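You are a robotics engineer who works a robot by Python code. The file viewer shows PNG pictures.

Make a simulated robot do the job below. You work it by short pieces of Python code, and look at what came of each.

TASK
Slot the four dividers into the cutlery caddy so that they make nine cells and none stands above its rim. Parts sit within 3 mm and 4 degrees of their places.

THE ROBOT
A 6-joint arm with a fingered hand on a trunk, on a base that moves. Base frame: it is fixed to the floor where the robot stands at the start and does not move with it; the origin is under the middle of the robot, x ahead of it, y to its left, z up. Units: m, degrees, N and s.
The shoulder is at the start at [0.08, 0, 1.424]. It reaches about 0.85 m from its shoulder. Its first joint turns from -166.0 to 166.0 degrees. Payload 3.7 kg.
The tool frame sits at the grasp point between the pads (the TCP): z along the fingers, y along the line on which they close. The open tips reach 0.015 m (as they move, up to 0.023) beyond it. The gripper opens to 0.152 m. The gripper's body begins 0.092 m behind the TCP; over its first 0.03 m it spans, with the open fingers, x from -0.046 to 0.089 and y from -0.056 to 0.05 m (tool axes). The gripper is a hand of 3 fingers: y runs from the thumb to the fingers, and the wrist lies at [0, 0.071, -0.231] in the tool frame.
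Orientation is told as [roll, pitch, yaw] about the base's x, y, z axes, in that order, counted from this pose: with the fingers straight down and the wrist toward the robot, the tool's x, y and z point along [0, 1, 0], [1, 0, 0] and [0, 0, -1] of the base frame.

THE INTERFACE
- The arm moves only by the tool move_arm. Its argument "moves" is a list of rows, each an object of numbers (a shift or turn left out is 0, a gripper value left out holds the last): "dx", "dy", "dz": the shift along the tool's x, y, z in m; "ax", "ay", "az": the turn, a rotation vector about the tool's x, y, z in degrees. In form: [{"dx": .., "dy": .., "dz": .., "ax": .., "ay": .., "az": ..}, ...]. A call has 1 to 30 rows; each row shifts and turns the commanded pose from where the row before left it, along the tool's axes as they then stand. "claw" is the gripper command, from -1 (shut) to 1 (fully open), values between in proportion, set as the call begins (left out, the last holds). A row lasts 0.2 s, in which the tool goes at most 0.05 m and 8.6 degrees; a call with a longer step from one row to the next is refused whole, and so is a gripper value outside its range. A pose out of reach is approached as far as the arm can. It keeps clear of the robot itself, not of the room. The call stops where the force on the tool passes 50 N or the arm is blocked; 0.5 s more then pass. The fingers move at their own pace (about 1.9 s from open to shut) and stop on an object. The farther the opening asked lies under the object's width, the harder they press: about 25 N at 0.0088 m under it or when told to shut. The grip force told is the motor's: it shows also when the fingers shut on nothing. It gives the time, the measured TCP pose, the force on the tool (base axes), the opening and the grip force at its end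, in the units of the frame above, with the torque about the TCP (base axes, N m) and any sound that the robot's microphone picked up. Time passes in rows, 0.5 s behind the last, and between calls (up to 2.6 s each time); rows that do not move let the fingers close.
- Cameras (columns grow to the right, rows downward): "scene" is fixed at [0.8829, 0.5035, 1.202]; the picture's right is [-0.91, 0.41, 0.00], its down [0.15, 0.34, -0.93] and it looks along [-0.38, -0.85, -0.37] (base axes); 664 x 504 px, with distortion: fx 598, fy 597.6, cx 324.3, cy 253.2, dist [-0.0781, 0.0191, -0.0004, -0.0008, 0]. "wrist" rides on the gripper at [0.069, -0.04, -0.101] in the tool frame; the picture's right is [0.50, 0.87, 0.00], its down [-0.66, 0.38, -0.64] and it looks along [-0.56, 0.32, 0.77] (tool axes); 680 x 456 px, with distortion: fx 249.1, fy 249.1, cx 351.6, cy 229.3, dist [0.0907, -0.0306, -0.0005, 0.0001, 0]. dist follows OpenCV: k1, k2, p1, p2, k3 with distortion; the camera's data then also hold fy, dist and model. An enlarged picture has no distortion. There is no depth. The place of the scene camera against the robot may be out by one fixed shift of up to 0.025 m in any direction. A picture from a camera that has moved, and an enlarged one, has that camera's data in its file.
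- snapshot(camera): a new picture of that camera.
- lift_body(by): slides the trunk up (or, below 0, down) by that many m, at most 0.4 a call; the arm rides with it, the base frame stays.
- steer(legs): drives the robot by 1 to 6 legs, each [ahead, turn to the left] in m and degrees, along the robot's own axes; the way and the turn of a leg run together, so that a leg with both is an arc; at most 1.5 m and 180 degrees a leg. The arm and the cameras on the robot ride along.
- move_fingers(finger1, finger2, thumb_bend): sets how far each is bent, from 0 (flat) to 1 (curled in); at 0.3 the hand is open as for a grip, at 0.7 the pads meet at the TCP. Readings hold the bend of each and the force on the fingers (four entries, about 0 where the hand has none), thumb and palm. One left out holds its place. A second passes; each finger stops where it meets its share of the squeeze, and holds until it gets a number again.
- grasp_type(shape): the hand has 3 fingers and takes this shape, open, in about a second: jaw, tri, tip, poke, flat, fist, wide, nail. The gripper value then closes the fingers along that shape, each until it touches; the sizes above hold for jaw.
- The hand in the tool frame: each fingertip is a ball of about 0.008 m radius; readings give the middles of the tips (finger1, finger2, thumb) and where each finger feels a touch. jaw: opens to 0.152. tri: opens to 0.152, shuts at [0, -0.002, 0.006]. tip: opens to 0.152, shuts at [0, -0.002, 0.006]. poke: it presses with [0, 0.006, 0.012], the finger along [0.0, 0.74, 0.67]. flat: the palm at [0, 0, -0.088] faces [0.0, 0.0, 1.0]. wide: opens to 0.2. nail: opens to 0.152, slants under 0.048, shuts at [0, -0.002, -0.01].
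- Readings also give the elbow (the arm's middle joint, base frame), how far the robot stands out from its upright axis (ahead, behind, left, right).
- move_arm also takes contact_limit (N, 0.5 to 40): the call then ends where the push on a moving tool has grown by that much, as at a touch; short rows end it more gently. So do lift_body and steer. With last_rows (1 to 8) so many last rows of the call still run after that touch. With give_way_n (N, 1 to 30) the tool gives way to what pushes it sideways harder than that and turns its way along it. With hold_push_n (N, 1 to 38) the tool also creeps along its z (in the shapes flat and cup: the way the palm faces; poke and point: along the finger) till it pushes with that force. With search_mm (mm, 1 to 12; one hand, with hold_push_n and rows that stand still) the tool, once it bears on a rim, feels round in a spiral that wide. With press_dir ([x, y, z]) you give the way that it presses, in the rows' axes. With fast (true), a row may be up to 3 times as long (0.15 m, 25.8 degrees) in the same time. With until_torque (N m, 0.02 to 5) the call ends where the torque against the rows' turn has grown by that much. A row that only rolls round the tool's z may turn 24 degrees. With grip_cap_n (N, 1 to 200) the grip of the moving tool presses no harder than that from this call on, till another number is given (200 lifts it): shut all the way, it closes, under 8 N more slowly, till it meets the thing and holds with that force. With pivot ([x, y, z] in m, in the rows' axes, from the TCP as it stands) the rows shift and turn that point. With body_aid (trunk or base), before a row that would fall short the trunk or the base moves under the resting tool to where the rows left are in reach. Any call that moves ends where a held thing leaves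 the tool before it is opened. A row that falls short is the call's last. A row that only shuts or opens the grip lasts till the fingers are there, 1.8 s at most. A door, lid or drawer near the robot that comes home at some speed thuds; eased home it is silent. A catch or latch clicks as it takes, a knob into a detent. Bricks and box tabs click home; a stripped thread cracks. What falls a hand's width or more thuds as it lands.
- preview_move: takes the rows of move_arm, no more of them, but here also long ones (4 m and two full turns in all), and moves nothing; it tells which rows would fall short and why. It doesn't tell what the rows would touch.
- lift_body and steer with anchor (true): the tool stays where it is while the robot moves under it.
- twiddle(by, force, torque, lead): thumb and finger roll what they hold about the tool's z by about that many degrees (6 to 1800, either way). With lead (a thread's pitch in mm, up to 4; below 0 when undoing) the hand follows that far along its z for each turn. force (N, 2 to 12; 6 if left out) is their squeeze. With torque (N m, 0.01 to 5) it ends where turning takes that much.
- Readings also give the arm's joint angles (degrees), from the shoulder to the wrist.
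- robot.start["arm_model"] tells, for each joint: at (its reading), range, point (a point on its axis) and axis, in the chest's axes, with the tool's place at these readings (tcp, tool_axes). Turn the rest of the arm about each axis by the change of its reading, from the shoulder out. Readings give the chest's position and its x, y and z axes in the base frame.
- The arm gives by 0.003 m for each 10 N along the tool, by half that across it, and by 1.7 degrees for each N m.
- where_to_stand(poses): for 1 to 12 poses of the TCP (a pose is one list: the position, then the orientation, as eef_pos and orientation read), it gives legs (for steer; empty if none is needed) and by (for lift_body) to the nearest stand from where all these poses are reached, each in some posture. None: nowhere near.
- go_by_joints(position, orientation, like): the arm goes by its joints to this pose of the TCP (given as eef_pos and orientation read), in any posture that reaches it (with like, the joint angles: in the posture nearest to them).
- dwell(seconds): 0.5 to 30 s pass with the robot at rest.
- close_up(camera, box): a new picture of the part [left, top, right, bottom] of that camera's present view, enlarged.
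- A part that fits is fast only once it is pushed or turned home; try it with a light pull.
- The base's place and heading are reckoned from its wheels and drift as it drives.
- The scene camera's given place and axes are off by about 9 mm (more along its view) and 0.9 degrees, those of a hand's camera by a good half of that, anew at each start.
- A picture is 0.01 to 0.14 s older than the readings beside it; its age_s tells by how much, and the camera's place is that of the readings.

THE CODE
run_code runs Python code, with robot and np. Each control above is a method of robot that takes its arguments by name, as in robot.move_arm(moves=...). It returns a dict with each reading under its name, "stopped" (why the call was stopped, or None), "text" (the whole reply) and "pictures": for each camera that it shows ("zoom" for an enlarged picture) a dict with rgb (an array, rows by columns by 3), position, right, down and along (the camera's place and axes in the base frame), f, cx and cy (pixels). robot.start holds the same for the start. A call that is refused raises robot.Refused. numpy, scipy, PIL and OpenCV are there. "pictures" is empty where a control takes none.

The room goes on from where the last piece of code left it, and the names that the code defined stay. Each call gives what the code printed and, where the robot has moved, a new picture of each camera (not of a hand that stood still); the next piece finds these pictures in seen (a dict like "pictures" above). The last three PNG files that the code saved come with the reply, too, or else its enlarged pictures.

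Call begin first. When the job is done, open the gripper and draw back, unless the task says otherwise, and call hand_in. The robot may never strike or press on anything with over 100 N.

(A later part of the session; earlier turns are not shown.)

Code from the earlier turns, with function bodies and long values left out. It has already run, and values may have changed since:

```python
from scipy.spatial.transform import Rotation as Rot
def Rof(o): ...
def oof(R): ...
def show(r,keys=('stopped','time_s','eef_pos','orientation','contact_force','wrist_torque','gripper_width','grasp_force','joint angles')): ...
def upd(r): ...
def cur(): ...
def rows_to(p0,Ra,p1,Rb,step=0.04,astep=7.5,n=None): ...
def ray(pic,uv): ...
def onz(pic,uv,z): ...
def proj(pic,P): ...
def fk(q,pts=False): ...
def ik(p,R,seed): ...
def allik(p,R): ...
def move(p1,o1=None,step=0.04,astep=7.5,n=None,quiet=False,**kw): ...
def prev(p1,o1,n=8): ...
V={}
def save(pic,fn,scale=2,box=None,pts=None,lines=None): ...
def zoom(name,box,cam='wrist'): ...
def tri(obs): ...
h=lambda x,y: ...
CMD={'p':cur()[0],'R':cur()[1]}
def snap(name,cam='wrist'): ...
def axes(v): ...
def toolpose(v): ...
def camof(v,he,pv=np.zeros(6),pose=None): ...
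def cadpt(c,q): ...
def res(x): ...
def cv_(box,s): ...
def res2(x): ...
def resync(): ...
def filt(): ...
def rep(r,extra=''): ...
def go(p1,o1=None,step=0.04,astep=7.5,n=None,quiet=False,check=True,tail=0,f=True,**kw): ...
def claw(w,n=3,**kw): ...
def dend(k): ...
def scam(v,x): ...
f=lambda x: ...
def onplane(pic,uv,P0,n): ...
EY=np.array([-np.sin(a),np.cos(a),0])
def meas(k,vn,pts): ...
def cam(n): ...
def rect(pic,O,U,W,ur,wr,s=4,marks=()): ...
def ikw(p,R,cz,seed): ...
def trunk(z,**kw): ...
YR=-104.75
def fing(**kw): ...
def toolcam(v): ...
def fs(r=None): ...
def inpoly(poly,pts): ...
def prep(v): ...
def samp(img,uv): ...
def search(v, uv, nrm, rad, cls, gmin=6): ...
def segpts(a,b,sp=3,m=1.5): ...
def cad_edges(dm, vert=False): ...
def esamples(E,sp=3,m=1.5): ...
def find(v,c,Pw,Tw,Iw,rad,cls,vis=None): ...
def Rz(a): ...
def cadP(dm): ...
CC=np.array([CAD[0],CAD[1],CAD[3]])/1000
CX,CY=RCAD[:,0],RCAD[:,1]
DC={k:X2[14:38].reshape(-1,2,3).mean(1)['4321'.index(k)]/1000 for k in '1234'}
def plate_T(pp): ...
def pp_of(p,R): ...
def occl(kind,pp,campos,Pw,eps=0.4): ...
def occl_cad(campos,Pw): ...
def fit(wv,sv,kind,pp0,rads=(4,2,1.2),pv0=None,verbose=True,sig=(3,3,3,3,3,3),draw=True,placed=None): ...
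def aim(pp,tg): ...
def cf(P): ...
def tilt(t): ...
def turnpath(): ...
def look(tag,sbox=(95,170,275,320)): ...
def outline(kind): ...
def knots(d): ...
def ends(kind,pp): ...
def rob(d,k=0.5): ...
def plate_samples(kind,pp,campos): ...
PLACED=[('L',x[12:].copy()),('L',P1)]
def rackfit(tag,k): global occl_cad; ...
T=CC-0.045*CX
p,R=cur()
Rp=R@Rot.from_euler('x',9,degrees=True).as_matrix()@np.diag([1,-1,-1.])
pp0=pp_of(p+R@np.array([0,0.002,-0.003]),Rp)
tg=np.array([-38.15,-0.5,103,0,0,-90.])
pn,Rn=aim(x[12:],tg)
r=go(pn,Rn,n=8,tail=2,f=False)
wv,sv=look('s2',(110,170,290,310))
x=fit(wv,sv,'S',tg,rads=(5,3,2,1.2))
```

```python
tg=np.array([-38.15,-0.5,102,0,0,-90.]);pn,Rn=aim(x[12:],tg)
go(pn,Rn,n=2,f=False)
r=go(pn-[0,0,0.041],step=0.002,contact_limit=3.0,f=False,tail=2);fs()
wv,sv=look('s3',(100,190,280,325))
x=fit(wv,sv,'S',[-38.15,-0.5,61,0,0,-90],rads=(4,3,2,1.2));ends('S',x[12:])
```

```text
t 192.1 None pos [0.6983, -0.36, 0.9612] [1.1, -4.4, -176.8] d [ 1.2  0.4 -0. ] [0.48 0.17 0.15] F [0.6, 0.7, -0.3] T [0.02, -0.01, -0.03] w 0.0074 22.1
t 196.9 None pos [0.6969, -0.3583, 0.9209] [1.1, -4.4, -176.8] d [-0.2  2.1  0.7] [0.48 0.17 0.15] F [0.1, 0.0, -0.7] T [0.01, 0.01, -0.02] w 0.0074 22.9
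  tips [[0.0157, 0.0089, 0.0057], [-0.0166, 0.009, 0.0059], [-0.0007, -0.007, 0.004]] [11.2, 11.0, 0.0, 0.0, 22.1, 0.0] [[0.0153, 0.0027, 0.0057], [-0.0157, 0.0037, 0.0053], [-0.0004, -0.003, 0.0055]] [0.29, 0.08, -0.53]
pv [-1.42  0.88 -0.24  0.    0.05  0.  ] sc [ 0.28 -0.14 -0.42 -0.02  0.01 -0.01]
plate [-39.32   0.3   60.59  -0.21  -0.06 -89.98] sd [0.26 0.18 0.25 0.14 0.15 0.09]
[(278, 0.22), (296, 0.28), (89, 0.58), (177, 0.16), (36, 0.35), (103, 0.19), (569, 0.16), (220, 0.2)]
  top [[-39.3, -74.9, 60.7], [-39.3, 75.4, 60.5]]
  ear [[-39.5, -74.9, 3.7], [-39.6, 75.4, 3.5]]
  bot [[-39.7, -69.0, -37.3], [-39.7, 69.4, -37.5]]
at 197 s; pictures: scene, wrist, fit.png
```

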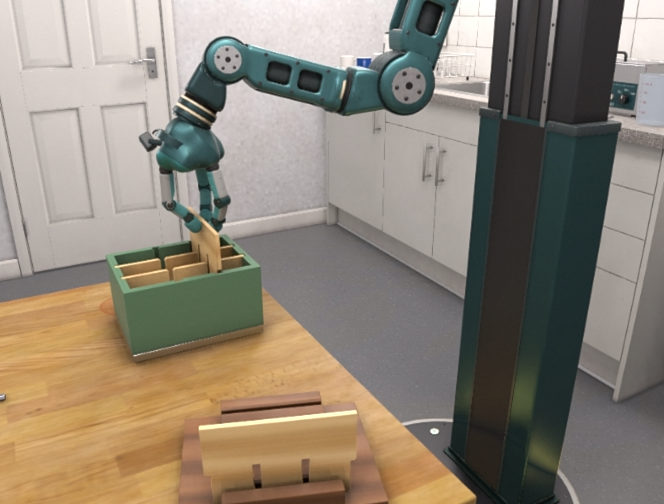

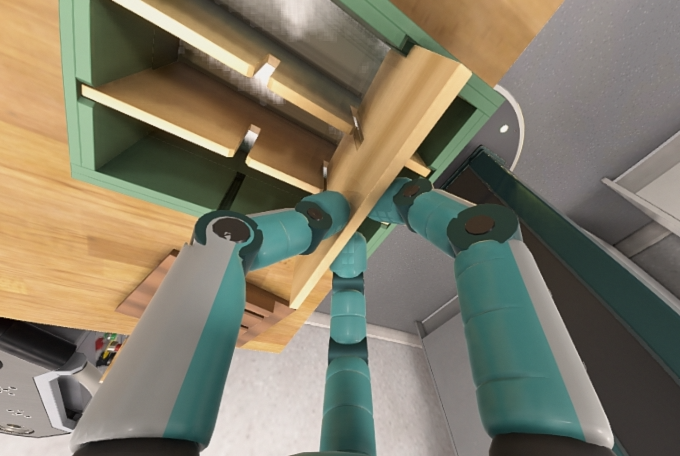

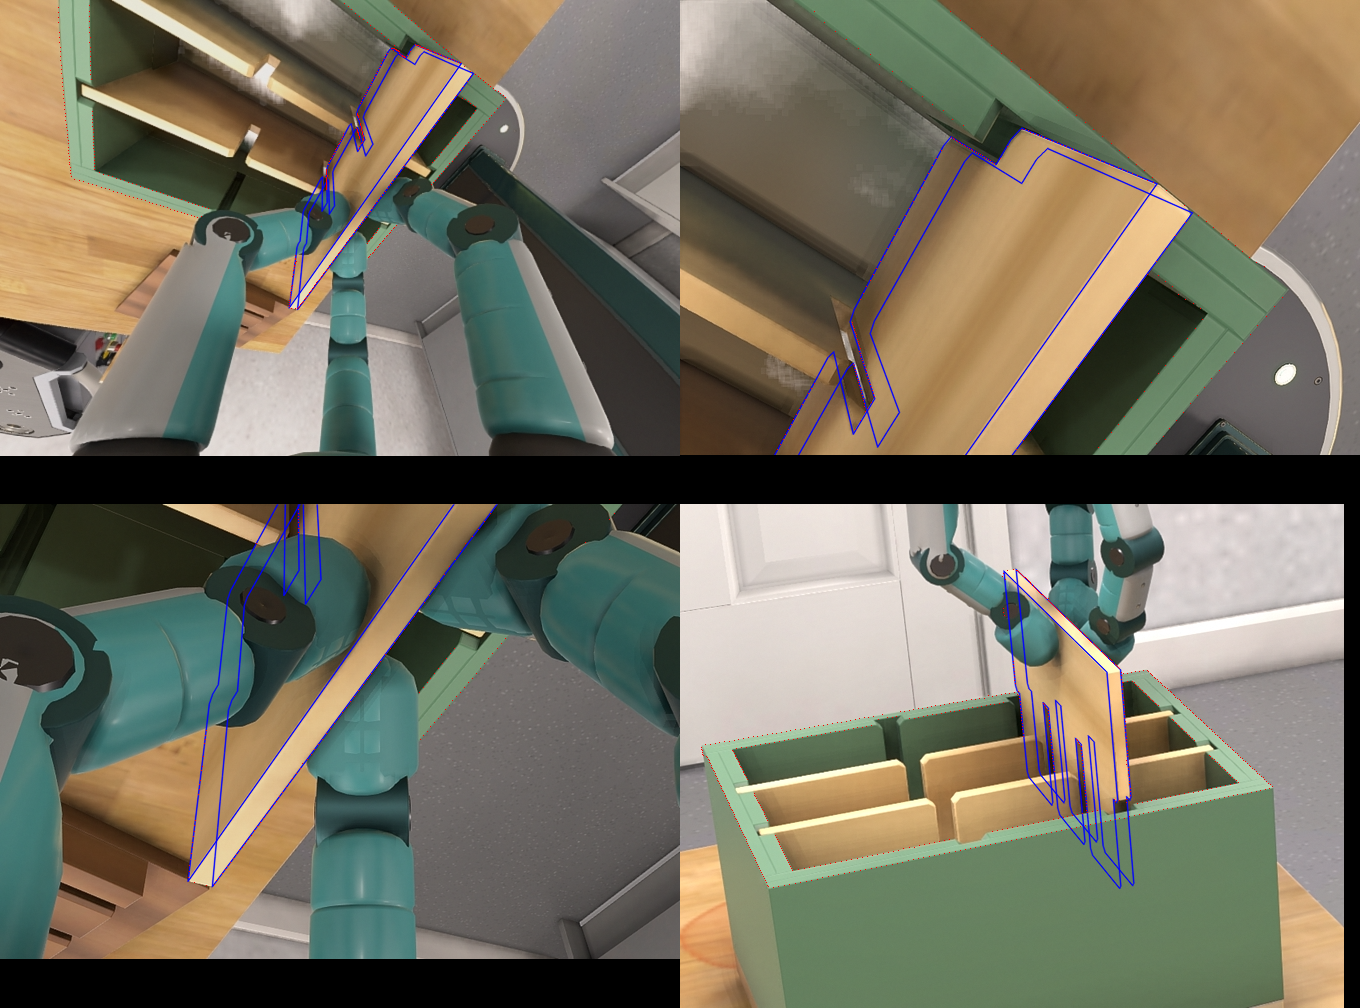

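```python
def trim(x,tg,tag,kind='S',sbox=(100,190,280,325),rot=1.0):
    pp=x[12:].copy();pp[3:]=tg[3:]+(pp[3:]-tg[3:])*rot
    pn,Rn=aim(pp,tg);go(pn,Rn,n=2,f=False,tail=1,contact_limit=3.0)
    wv,sv=look(tag,sbox);x=fit(wv,sv,kind,tg,rads=(4,3,2,1.2));ends(kind,x[12:]);return x
x=trim(x,np.array([-38.15,-0.5,59,0,0,-90.]),'s4')
```

```text
t 197.7 None pos [0.6966, -0.3601, 0.9188] [1.1, -4.4, -176.8] d [-1.7  1.   0.2] [0.41 0.38 0.16] F [0.2, 0.4, -0.7] T [-0.03, -0.03, -0.01] w 0.0074 22.1
pv [ 0.13 -0.32 -1.7  -0.01  0.01 -0.  ] sc [ 0.08  0.02 -0.36 -0.03  0.   -0.  ]
plate [-38.24  -0.27  59.47  -0.11  -0.1  -89.94] sd [0.25 0.18 0.25 0.15 0.15 0.09]
[(284, 0.21), (300, 0.26), (93, 0.67), (170, 0.25), (37, 0.38), (101, 0.23), (568, 0.16), (217, 0.13)]
  top [[-38.2, -75.4, 59.6], [-38.3, 74.9, 59.3]]
  ear [[-38.3, -75.5, 2.6], [-38.4, 74.8, 2.3]]
  bot [[-38.4, -69.6, -38.4], [-38.5, 68.8, -38.6]]
at 198 s; pictures: scene, wrist, fit.png
```

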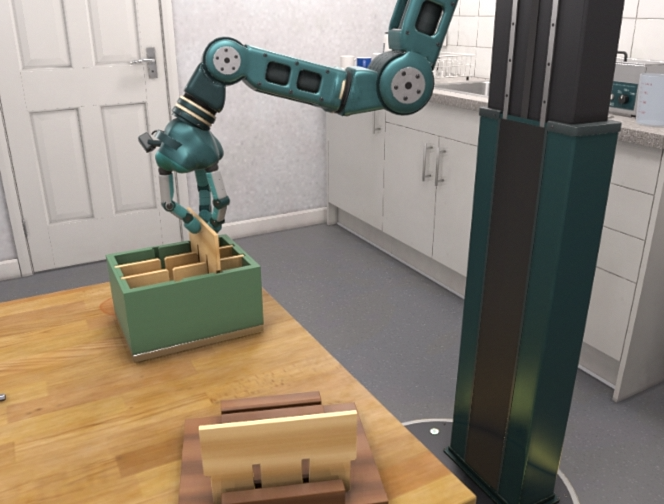

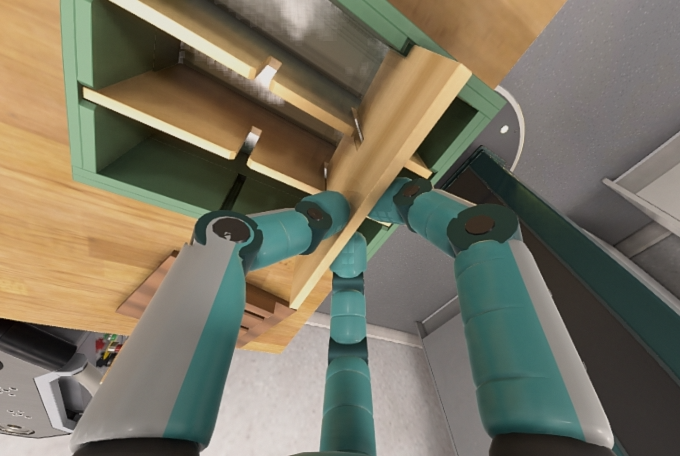

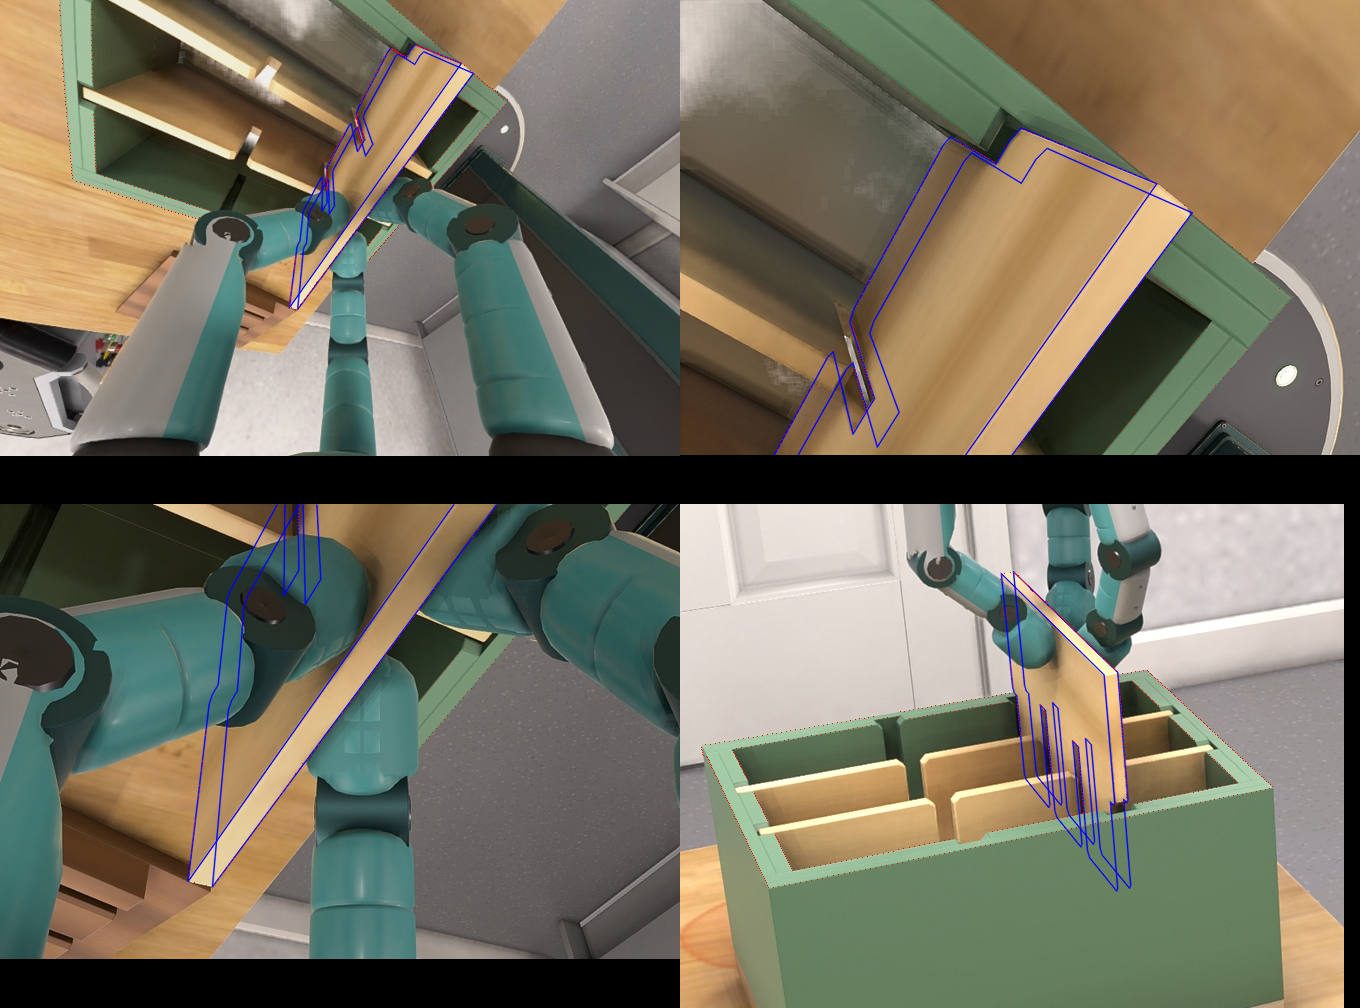

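```python
z0=cur()[0][2]
r=go(CMD['p']+0.0005*CX-0.0004*CY-[0,0,0.020],step=0.001,contact_limit=3.0,f=False,tail=2);fs()
wv,sv=look('s5',(100,190,280,325))
x=fit(wv,sv,'S',[-38.15,-0.5,59.5+(cur()[0][2]-z0)*1000,0,0,-90],rads=(4,3,2,1.2));ends('S',x[12:])
```

```text
t 202.5 None pos [0.6978, -0.3598, 0.9001] [1.4, -3.9, -176.8] d [-1.   1.6  1.5] [ 0.14 -0.13  0.19] F [-0.2, -1.0, 0.8] T [0.02, -0.03, 0.0] w 0.0074 22.2
  tips [[0.0148, 0.0085, 0.0052], [-0.0166, 0.009, 0.0059], [-0.0007, -0.007, 0.004]] [11.2, 11.3, 0.1, 0.1, 22.2, 0.0] [[0.0151, 0.0026, 0.006], [-0.0165, 0.0046, 0.0062], [-0.0003, -0.0025, 0.0043]] [-0.11, 0.05, -0.77]
pv [-0.95  0.07 -0.72  0.01 -0.04 -0.06] sc [-0.    0.01 -0.39 -0.03 -0.    0.  ]
plate [-37.95  -0.55  40.5    0.33  -0.18 -90.03] sd [0.25 0.14 0.3  0.15 0.14 0.1 ]
[(310, 0.25), (260, 0.3), (96, 0.43), (132, 0.2), (64, 0.38), (94, 0.18), (561, 0.16), (162, 0.15)]
  top [[-38.0, -75.7, 40.7], [-37.9, 74.6, 40.3]]
  ear [[-37.7, -75.9, -16.3], [-37.6, 74.4, -16.7]]
  bot [[-37.4, -70.1, -57.3], [-37.4, 68.3, -57.7]]
at 203 s; pictures: scene, wrist, fit.png
```

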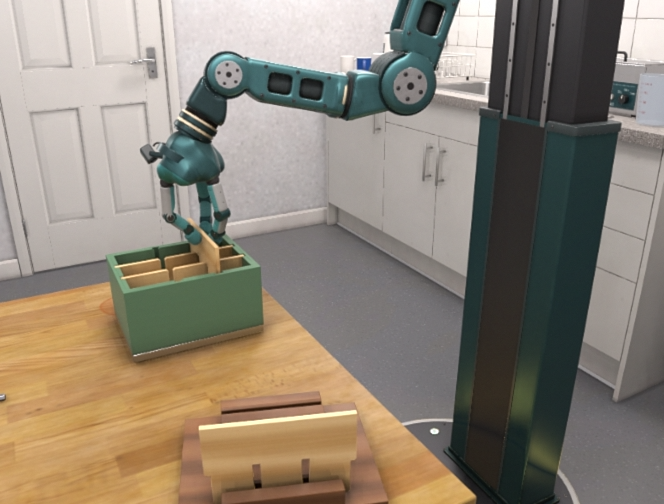

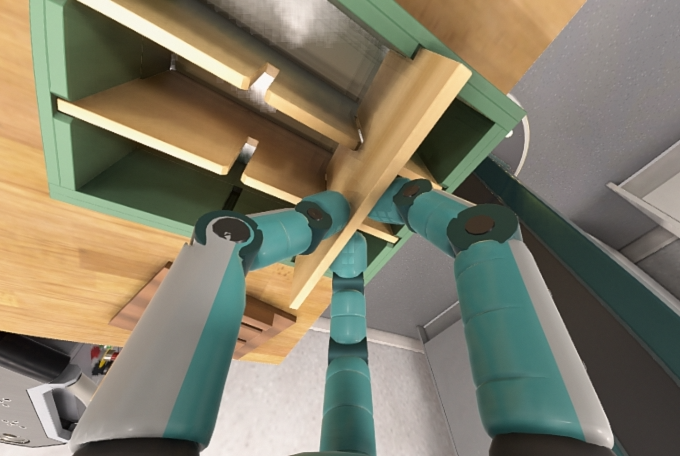

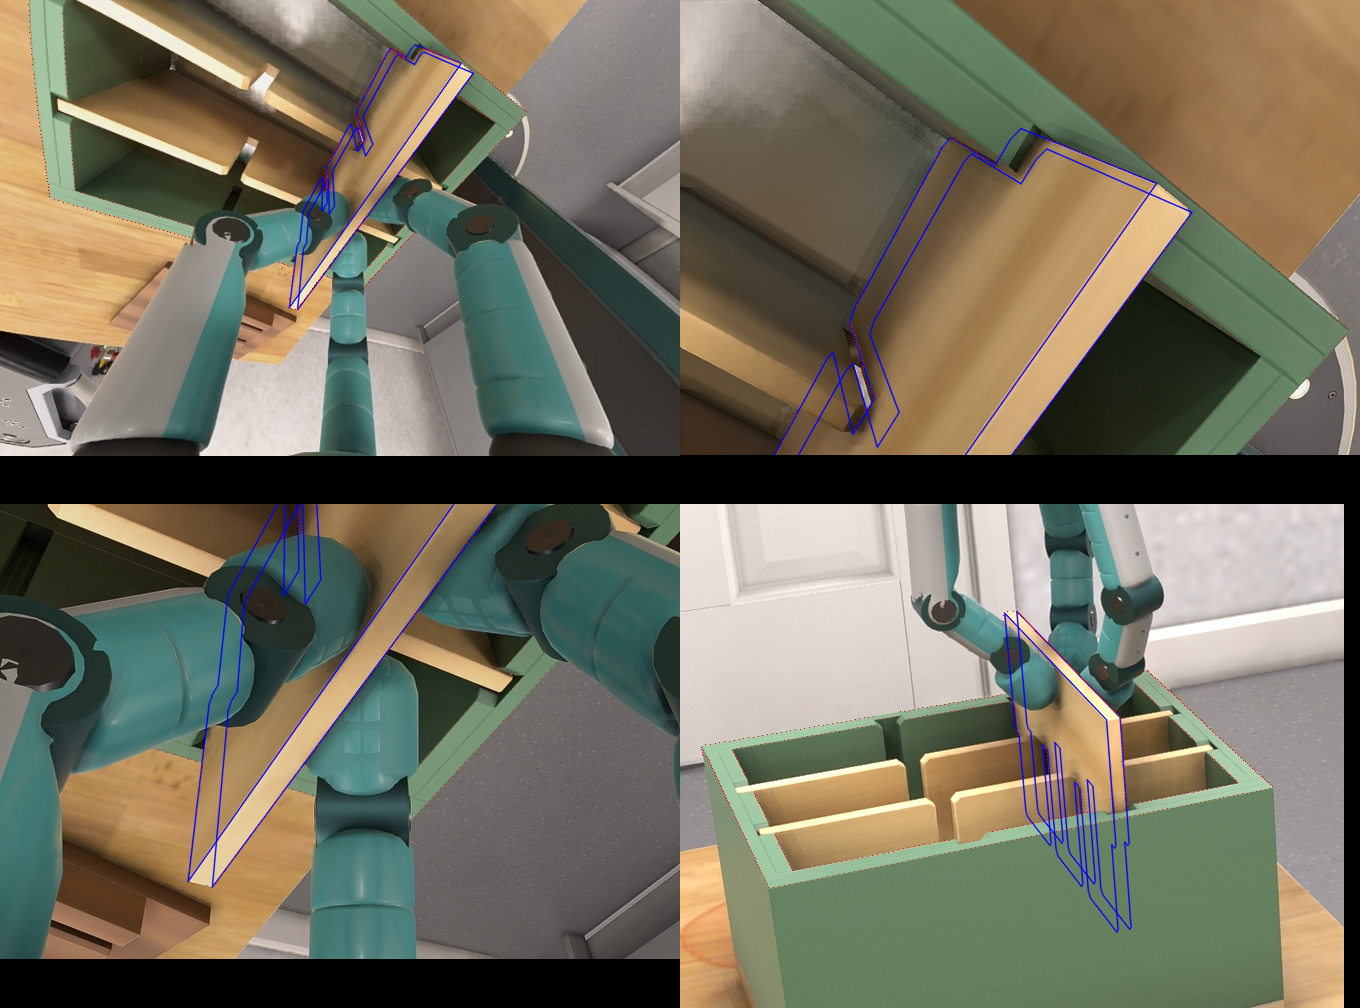

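```python
z0=cur()[0][2]
r=go(CMD['p']-0.0002*CX-[0,0,0.030],step=0.0012,contact_limit=2.5,f=False,tail=2);fs()
print('top now',40.5+(cur()[0][2]-z0)*1000)
zoom('e1',(165,225,265,300),'scene');save(V['e1'],'e1.png',1.3)
```

```text
t 207.3 stopped in row 22: the force on the tool changed by as much as was asked; the commanded pose now lies on the row's line, as far along as the tool got pos [0.6981, -0.3605, 0.8767] [1.5, -3.9, -176.8] d [-0.5  1.   8.1] [ 0.04 -0.14  0.19] F [-0.5, -0.2, -0.2] T [-0.02, -0.01, 0.03] w 0.0083 13.5
  tips [[0.0158, 0.0089, 0.0072], [-0.0161, 0.0084, 0.0084], [0.0, -0.0081, 0.0071]] [6.5, 7.0, 0.0, 0.0, 13.3, 0.0] [[0.0163, 0.0027, 0.0082], [-0.0163, 0.0023, 0.0083], [0.0004, -0.0027, 0.0081]] None
top now 17.100000000000023
at 207 s; pictures: scene, wrist, e1.png
```

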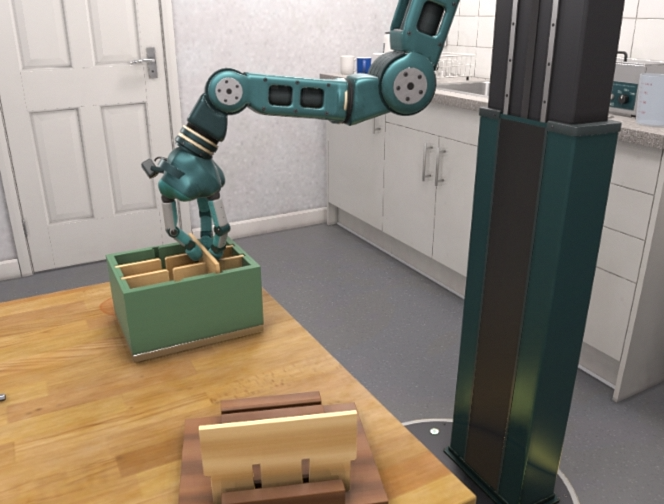

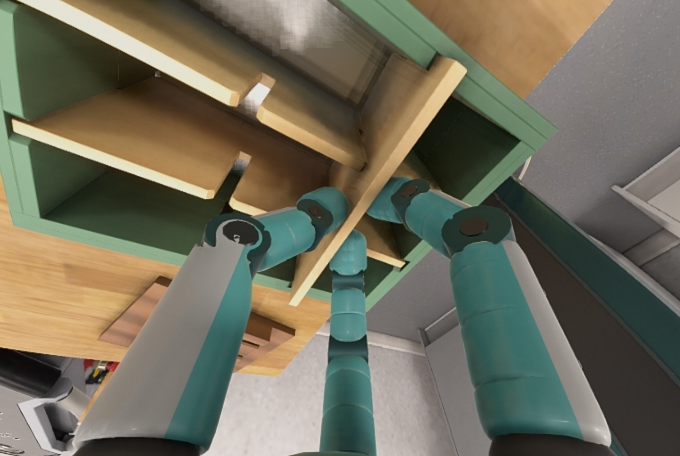

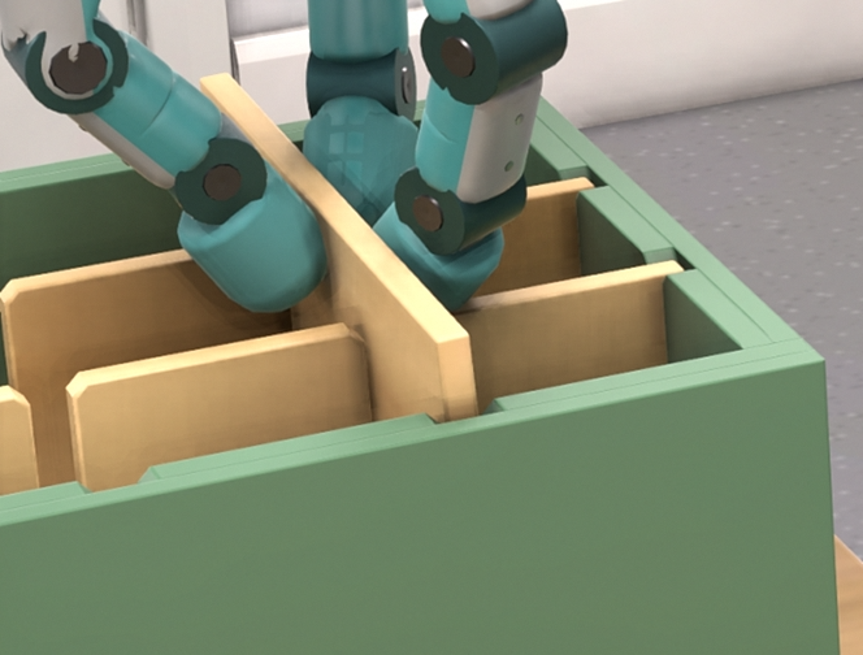

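```python
for b in (0.70,0.692,0.686,0.68,0.67):
    r=fing(thumb_bend=b)
    if 'sound' in r: print(r['sound'])
    if r['grasp_force']<0.4: break
print(r['text'])
zoom('e1',(165,225,265,300),'scene');save(V['e1'],'e1.png',1.3)
```

```text
t 208.3 None pos [0.6976, -0.3619, 0.8769] [1.4, -4.0, -176.7]  F [-2.1, 0.5, -1.1] T [-0.01, -0.04, 0.03] w 0.0074 16.3
  tips [[0.0139, 0.0084, 0.0065], [-0.0138, 0.0081, 0.0068], [-0.0005, -0.0095, 0.0057]] [0.66, 0.66, 0.69] [7.9, 9.4, 0.0, 0.1, 15.2, 0.0] [[0.0142, 0.0016, 0.0063], [-0.0141, 0.003, 0.0061], [0.0003, -0.005, 0.0065]]
t 209.3 None pos [0.6962, -0.3608, 0.8771] [1.4, -4.1, -176.7]  F [-4.4, 0.9, 0.9] T [0.0, 0.07, 0.03] w 0.0091 3.1
  tips [[0.0139, 0.0077, 0.0072], [-0.0146, 0.0084, 0.0072], [-0.0005, -0.0115, 0.0059]] [0.66, 0.66, 0.68] [2.5, 2.5, 0.1, 0.1, 0.9, 0.0] [[0.0136, 0.0005, 0.0055], [-0.0139, 0.001, 0.0064], [0.0006, -0.0051, 0.0068]]
t 210.2 None pos [0.6962, -0.3606, 0.8772] [1.4, -4.1, -176.7]  F [-3.0, 0.8, 1.1] T [0.02, 0.07, 0.01] w 0.0102 2.5
  tips [[0.0139, 0.0077, 0.0072], [-0.0135, 0.0074, 0.0061], [0.0004, -0.0127, 0.0073]] [0.66, 0.66, 0.68] [1.8, 2.2, 0.0, 0.1, 0.3, 0.0] [[0.0137, 0.0018, 0.0064], [-0.014, 0.0001, 0.0058], None]
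t 211.2 None pos [0.6961, -0.3608, 0.8771] [1.4, -4.1, -176.7]  F [-4.1, -0.6, 1.1] T [0.02, 0.04, -0.01] w 0.0098 2.7
  tips [[0.0143, 0.0078, 0.005], [-0.0153, 0.008, 0.0067], [0.0004, -0.0127, 0.0073]] [0.66, 0.66, 0.68] [2.0, 2.5, 0.0, 0.0, 0.3, 0.1] [[0.0134, 0.0006, 0.0059], [-0.0139, 0.0004, 0.0075], [-0.0002, -0.0044, 0.0073]]
t 212.0 None pos [0.6964, -0.3609, 0.8768] [1.4, -4.1, -176.7]  F [-4.0, -0.8, -0.4] T [0.02, 0.06, 0.01] w 0.0124 1.6
  tips [[0.0143, 0.0078, 0.005], [-0.015, 0.0086, 0.0049], [0.0005, -0.0149, 0.0073]] [0.66, 0.66, 0.67] [2.1, 1.7, 0.0, 0.1, 0.0, 0.0] [[0.014, 0.0016, 0.0056], [-0.0149, 0.0019, 0.0054], None]
time_s: 212.0
eef_pos: [0.6964, -0.3609, 0.8768]
orientation: [1.4, -4.1, -176.7]
contact_force: [-4.0, -0.8, -0.4]
mean force: [-3.62, 0.05, 0.02]
wrist_torque: [0.02, 0.06, 0.01]
gripper_width: 0.0124
grasp_force: 1.6
shape: fingers
bend: [0.66, 0.66, 0.67]
finger forces: [2.1, 1.7, 0.0, 0.1, 0.0, 0.0]
fingertips: [[0.0143, 0.0078, 0.005], [-0.015, 0.0086, 0.0049], [0.0005, -0.0149, 0.0073]]
touch: [[0.014, 0.0016, 0.0056], [-0.0149, 0.0019, 0.0054], -]
joint angles: [14.0, 10.0, 0.0, 86.3, 8.8, -61.4, 162.5]
elbow: [0.3842, -0.3011, 1.1148]
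trunk travel left (down, up): [-0.808, 0.032]
robot x, y, heading: [0.2119, -0.2868, 2.1]
stands out: [0.552, 0.268, 0.304, 0.304]
chest position: [0.2119, -0.2871, 1.4483]
chest axes: [[0.9993, 0.0366, 0.0006], [-0.0366, 0.9993, 0.0], [-0.0006, -0.0001, 1.0]]
at 212 s; pictures: scene, wrist, e1.png
```

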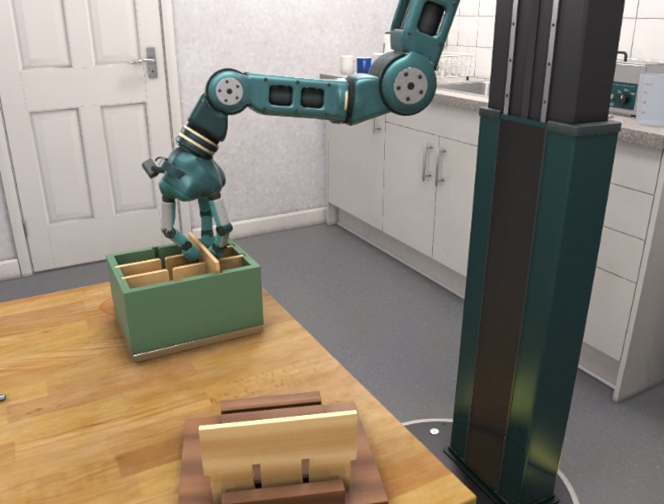

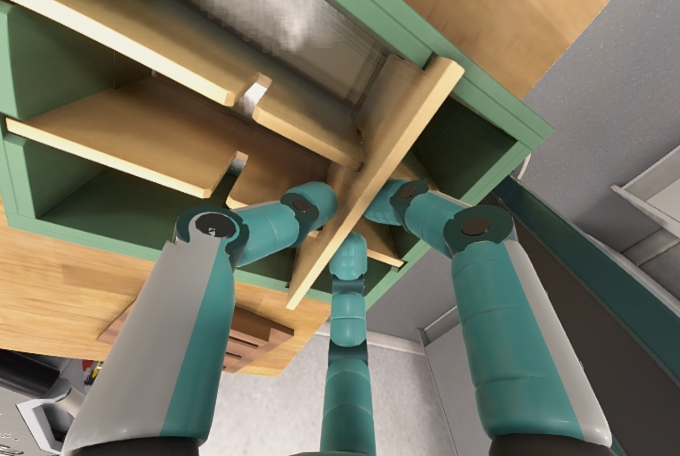

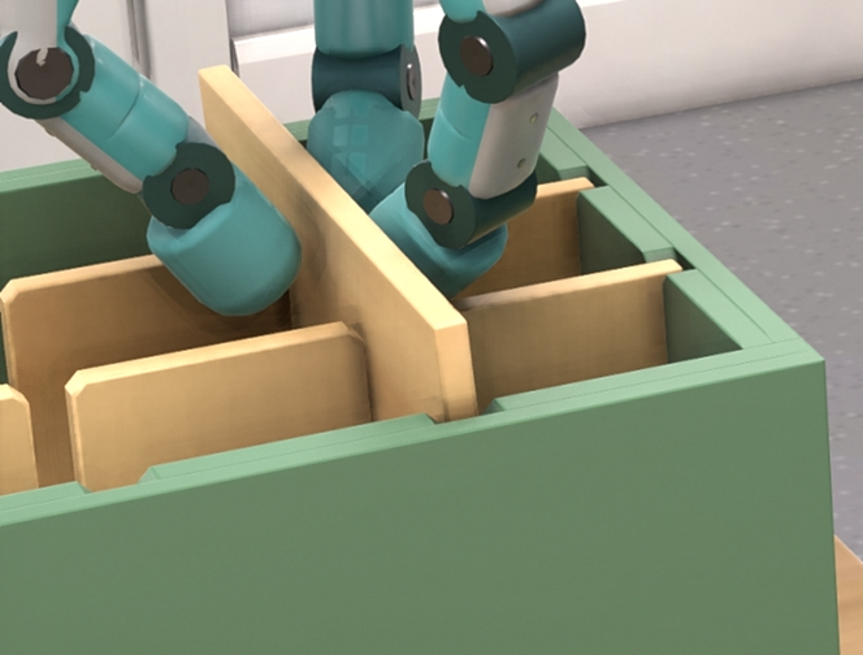

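```python
r=go(CMD['p']-0.003*CX,n=10,f=False,tail=3);fs();print([l for l in r['text'].split('\n') if 'sound' in l or 'heard' in l])
zoom('e1',(165,225,265,300),'scene');save(V['e1'],'e1.png',1.3)
```

```text
t 214.6 stopped in row 11: the held thing left the tool; the commanded pose is now the measured one pos [0.6957, -0.3607, 0.8772] [1.3, -3.9, -176.7] d [ 0.6 -0.   0.5] [0.2  0.01 0.09] F [0.3, 0.1, -0.3] T [0.01, 0.0, -0.01] w 0.0139 0.1
  tips [[0.0162, 0.0091, 0.0078], [-0.0143, 0.008, 0.0062], [0.0005, -0.0149, 0.0073]] [0.0, 0.0, 0.0, 0.0, 0.0, 0.0] None None
[]
at 215 s; pictures: scene, wrist, e1.png
```

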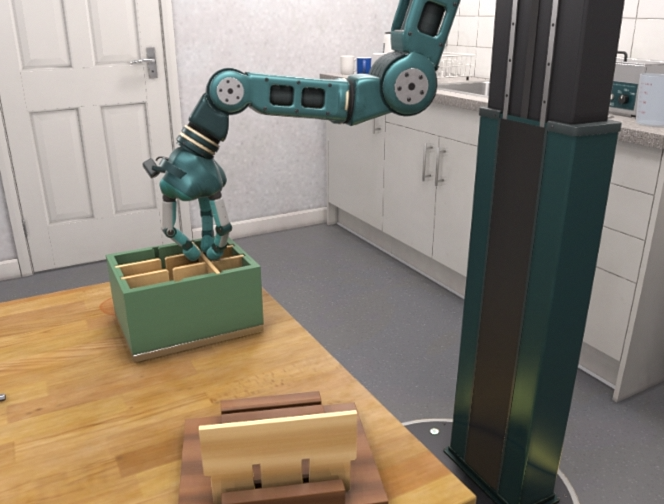

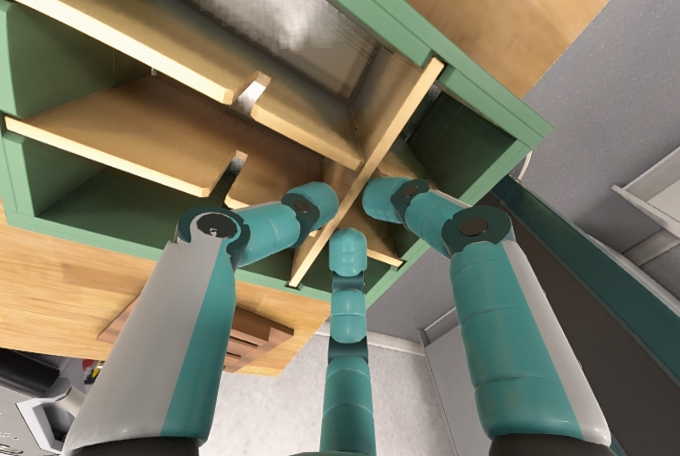

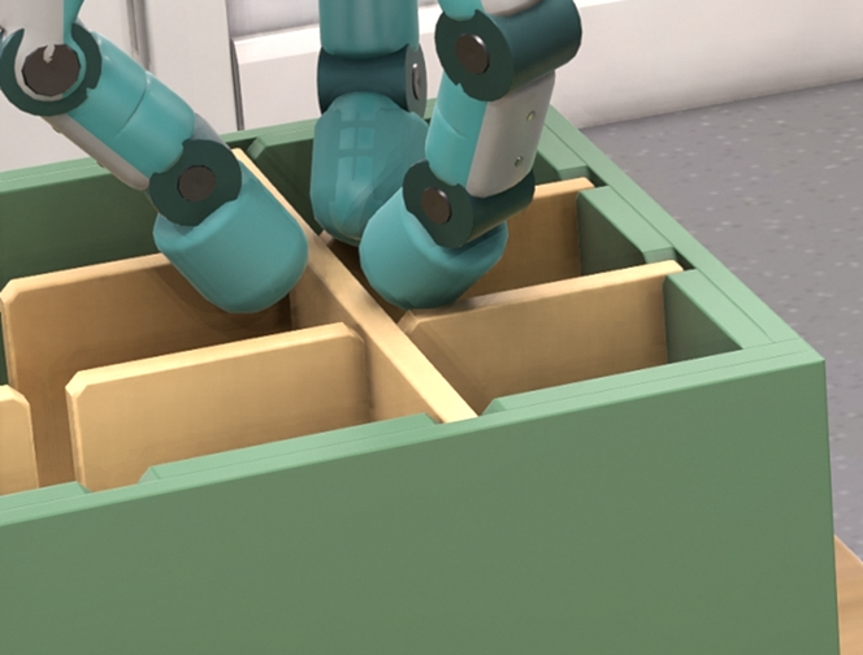

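```python
r=go(CMD['p']+[0,0,0.02],step=0.004,contact_limit=3.0,f=False)
fing(finger1=0.635,finger2=0.635,thumb_bend=0.63)
r=go([0.76,-0.33,0.95],[0,0,-150],step=0.02)
snap('k3');zoom('k3a',[230,10,530,230]);zoom('k3s',(95,200,275,330),'scene')
def fitall(wv,sv,L):
    out=[]
    for i,(k,pp) in enumerate(L):
        x=fit(wv,sv,k,pp,rads=(2,1.2),sig=(1.5,1.5,2,.5,.5,.5),placed=L[:i]+L[i+1:],verbose=False,draw=(i==len(L)-1));print(k,x[12:].round(2),'pv',x[:6].round(1));out.append((k,x[12:].copy()))
    return out
PLACED=fitall(['k3','k3a'],['k3s'],PLACED+[('S',np.array([-38,-0.5,-1,0,0,-90.]))])
G=DC['4'].copy()
go([*(G-0.002*EY)[:2],0.96],[0,0,YR],step=0.03)
trunk(1.40)
go([*(G-0.002*EY)[:2],0.885],[0,0,YR],step=0.01)
import shutil;shutil.copy('fit.png','fit3.png')
x=rackfit('g4','4')
```

```text
t 216.0 None pos [0.6963, -0.3608, 0.8963] [1.3, -3.9, -176.7] d [ 0.6 -0.1 -0.9] [0. 0. 0.] F [-0.3, 1.1, 0.4] T [0.02, 0.01, 0.01] w 0.0112 0.1
t 216.9 None pos [0.6961, -0.3607, 0.896] [1.5, -4.0, -176.8]  F [0.3, -0.2, -0.5] T [0.01, 0.0, -0.04] w 0.0225 0.1
  tips [[0.0189, 0.0104, 0.0052], [-0.019, 0.0111, 0.0061], [0.0003, -0.0225, 0.0058]] [0.63, 0.63, 0.63] [0.0, 0.0, 0.0, 0.1, 0.0, 0.0] None
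t 218.4 None pos [0.7585, -0.3302, 0.9494] [0.1, -0.3, -150.0] d [-1.5 -0.2 -0.6] [-0.24  0.21  0.  ] F [-0.1, 0.2, 0.5] T [0.01, -0.01, -0.01] w 0.0224 0.1
L [-0.28 23.64 -0.93  0.34  0.01 -0.08] pv [ 0.1  1.3 -0.8  0.1 -0.1 -0.1]
L [  0.15 -25.    -1.07   0.25  -0.02   0.01] pv [ 0.   1.3 -0.8  0.1 -0.1 -0.1]
S [-38.21  -0.25  -2.01   0.22   0.12 -90.1 ] pv [ 0.1  1.2 -0.8  0.1 -0.  -0.1]
t 221.8 None pos [0.7284, 0.0697, 0.9601] [0.1, 0.0, -104.9] d [0.2 0.8 0.1] [-0.03 -0.1  -0.15] F [-0.7, -0.5, -0.1] T [0.01, -0.03, 0.0] w 0.0224 0.0
t 223.0 None pos [0.7299, 0.0713, 0.9121] [0.1, 0.1, -105.0] [0.2137, -0.2882, 1.3991] F [0.0, 0.3, 0.0] T [0.0, 0.0, 0.01] w 0.0224 0.0
t 224.0 None pos [0.7283, 0.0704, 0.8847] [0.1, 0.0, -105.0] d [ 0.1  1.5 -0.3] [-0.03 -0.1  -0.25] F [-0.4, -0.7, 0.7] T [-0.02, 0.0, -0.03] w 0.0224 0.0
pv [-0.12 -0.26  0.86  0.    0.05 -0.  ] sc [ 0. -0. -0.  0.  0. -0.]
plate [ 20.47 429.09  -1.05   0.05  -0.03 -18.26] sd [0.87 0.91 0.29 0.3  0.17 0.23]
[(8, 0.85), (211, 0.24), (0, 0), (92, 0.18), (0, 0), (113, 0.2)]
in tool [-0.1 -1.8 25.6] [-0.   -0.06  0.18]
at 224 s; pictures: scene, wrist, fit3.png, fit.png
```

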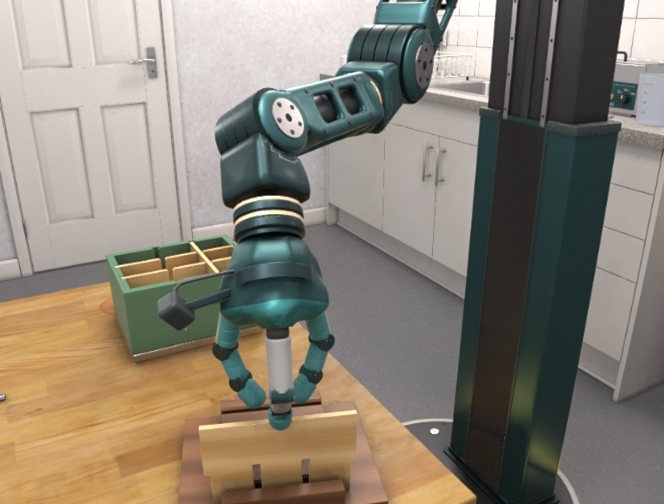

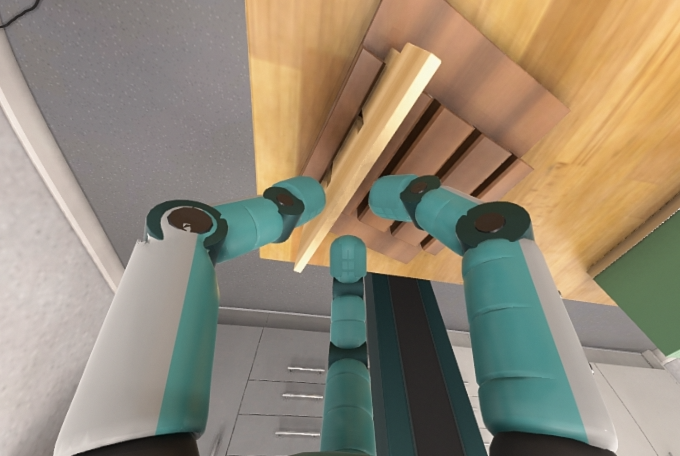

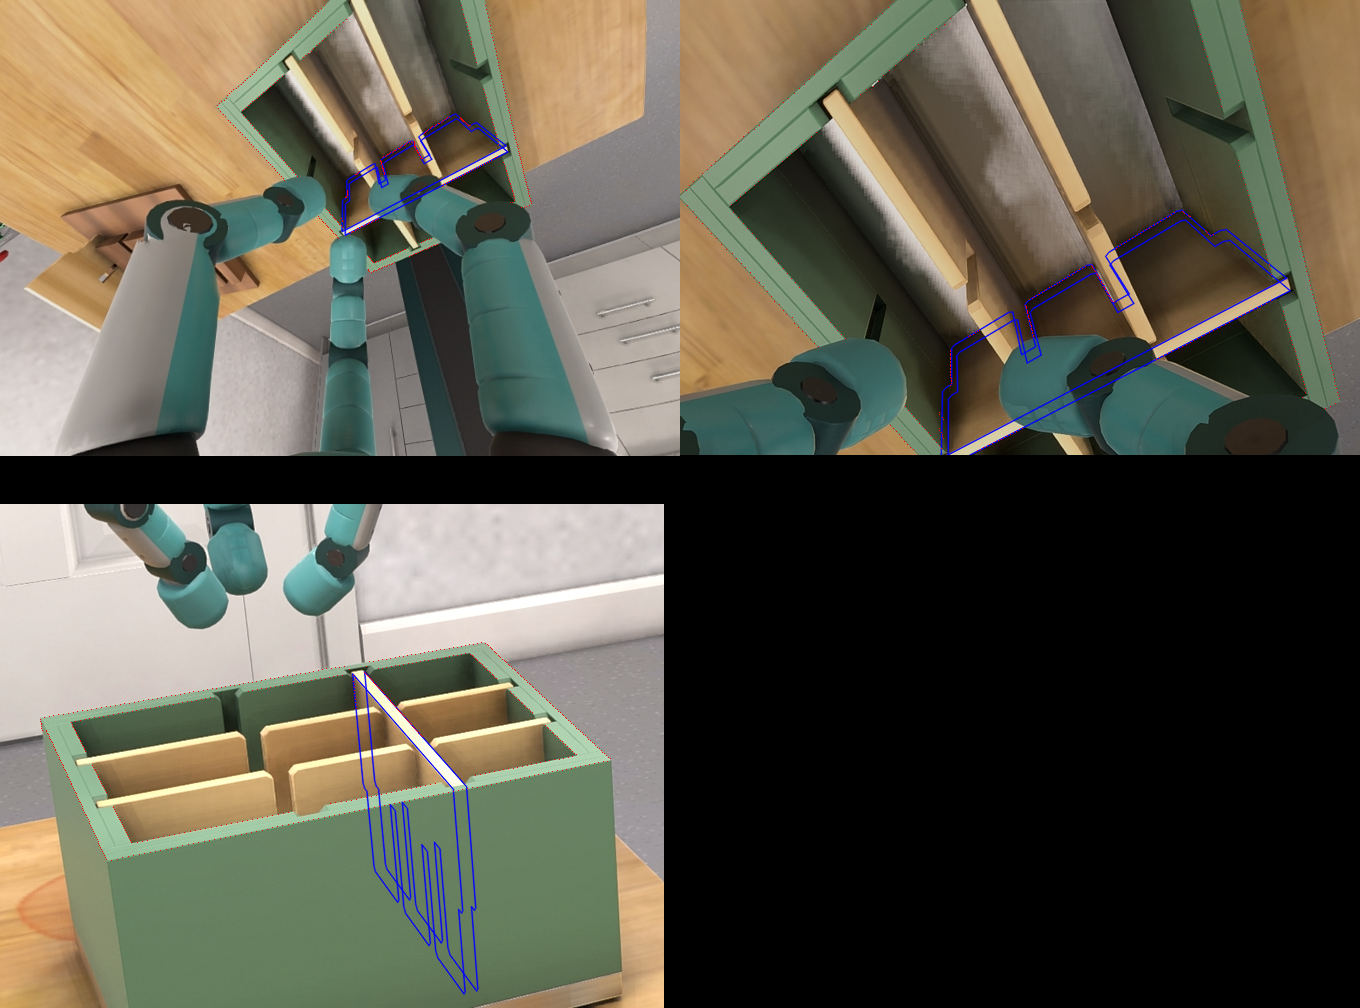

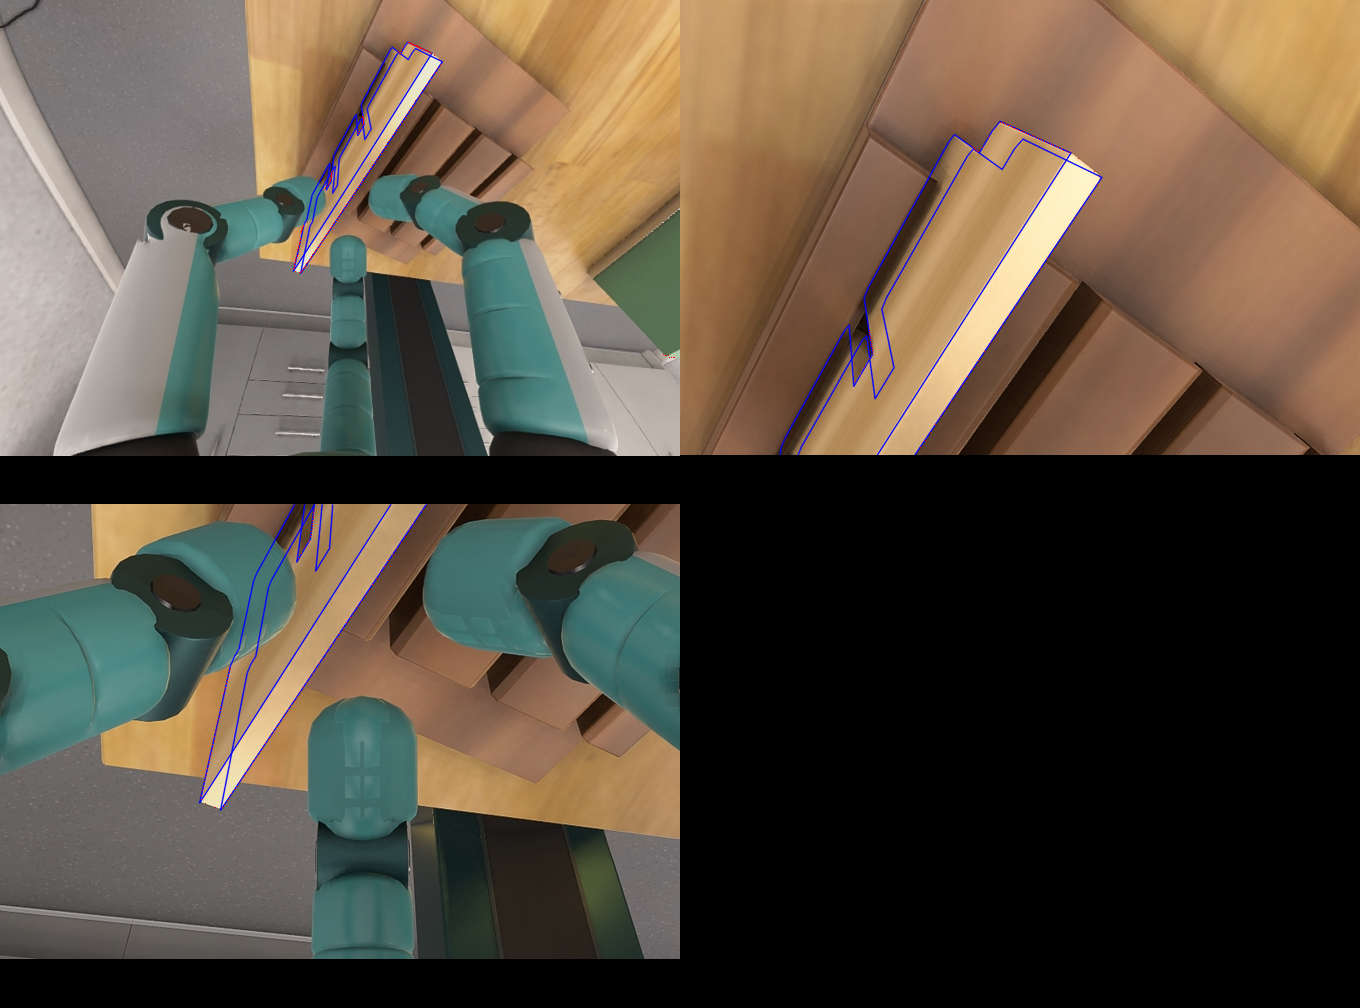

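```python
r=go(CMD['p']+0.001*EY-[0,0,0.028],step=0.003,contact_limit=3.0,f=False);fs()
assert not r['stopped']
fing(finger1=0.655,finger2=0.655)
fing(thumb_bend=0.695)
r=fing(thumb_bend=0.712)
if r['grasp_force']<15: r=fing(thumb_bend=0.72)
r=upd(robot.dwell(seconds=1));rep(r);fs()
```

```text
t 226.3 None pos [0.7289, 0.0703, 0.8578] [0.1, 0.1, -105.0] d [0.4 0.1 0.9] [ 0.08 -0.1  -0.19] F [0.0, -0.1, 0.5] T [0.0, -0.01, -0.01] w 0.0224 0.0
  tips [[0.0189, 0.0104, 0.0052], [-0.019, 0.0111, 0.0061], [0.0003, -0.0225, 0.0058]] [0.0, 0.1, 0.0, 0.1, 0.0, 0.0] None None
t 227.2 None pos [0.7287, 0.0702, 0.8579] [0.1, 0.1, -105.0]  F [-0.7, 0.0, 0.6] T [-0.02, 0.02, 0.0] w 0.0195 0.0
  tips [[0.0161, 0.0082, 0.006], [-0.0154, 0.0087, 0.0069], [0.0003, -0.0225, 0.0058]] [0.65, 0.65, 0.63] [0.1, 0.1, 0.0, 0.0, 0.0, 0.0] None
t 228.5 None pos [0.7287, 0.0702, 0.858] [0.1, 0.1, -105.0]  F [0.0, -0.3, -0.4] T [-0.02, 0.0, 0.0] w 0.0097 4.4
  tips [[0.0161, 0.0082, 0.006], [-0.016, 0.0085, 0.0065], [0.0003, -0.0095, 0.0066]] [0.65, 0.65, 0.69] [2.0, 2.1, 0.0, 0.0, 4.1, 0.0] [[0.0161, 0.0016, 0.0057], [-0.016, 0.0018, 0.006], [0.0003, -0.0038, 0.0054]]
t 229.4 None pos [0.7286, 0.0701, 0.8578] [0.1, 0.1, -105.0]  F [-0.2, 0.6, 0.0] T [-0.01, -0.01, 0.02] w 0.0087 14.3
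  tips [[0.0159, 0.0093, 0.0077], [-0.016, 0.0085, 0.0065], [0.0002, -0.0077, 0.0066]] [0.64, 0.64, 0.7] [6.7, 7.3, 0.0, 0.0, 13.9, 0.0] [[0.0162, 0.0031, 0.0056], [-0.016, 0.0032, 0.006], [0.0002, -0.0029, 0.0061]]
t 230.3 None pos [0.7285, 0.07, 0.8578] [0.1, 0.0, -105.0]  F [0.2, -0.4, 0.7] T [-0.02, 0.03, 0.0] w 0.0084 14.8
  tips [[0.0159, 0.0093, 0.0077], [-0.016, 0.0082, 0.0066], [0.0002, -0.0081, 0.0043]] [0.64, 0.64, 0.69] [7.2, 7.9, 0.1, 0.0, 14.8, 0.0] [[0.0163, 0.0028, 0.0061], [-0.0158, 0.0031, 0.0076], [-0.0006, -0.0016, 0.0047]]
t 231.3 None pos [0.7287, 0.0703, 0.8579] [0.1, 0.1, -105.0]  F [0.1, 0.8, 0.6] T [0.0, 0.02, -0.01] w 0.0086 17.0
  tips [[0.0172, 0.0111, 0.0057], [-0.017, 0.009, 0.0055], [0.0005, -0.0071, 0.0067]] [8.3, 8.9, 0.0, 0.0, 17.2, 0.0] [[0.0163, 0.0038, 0.0053], [-0.0171, 0.0037, 0.0065], [-0.0003, -0.0023, 0.0058]] [-0.18, 0.0, 0.11]
at 231 s; pictures: scene, wrist
```

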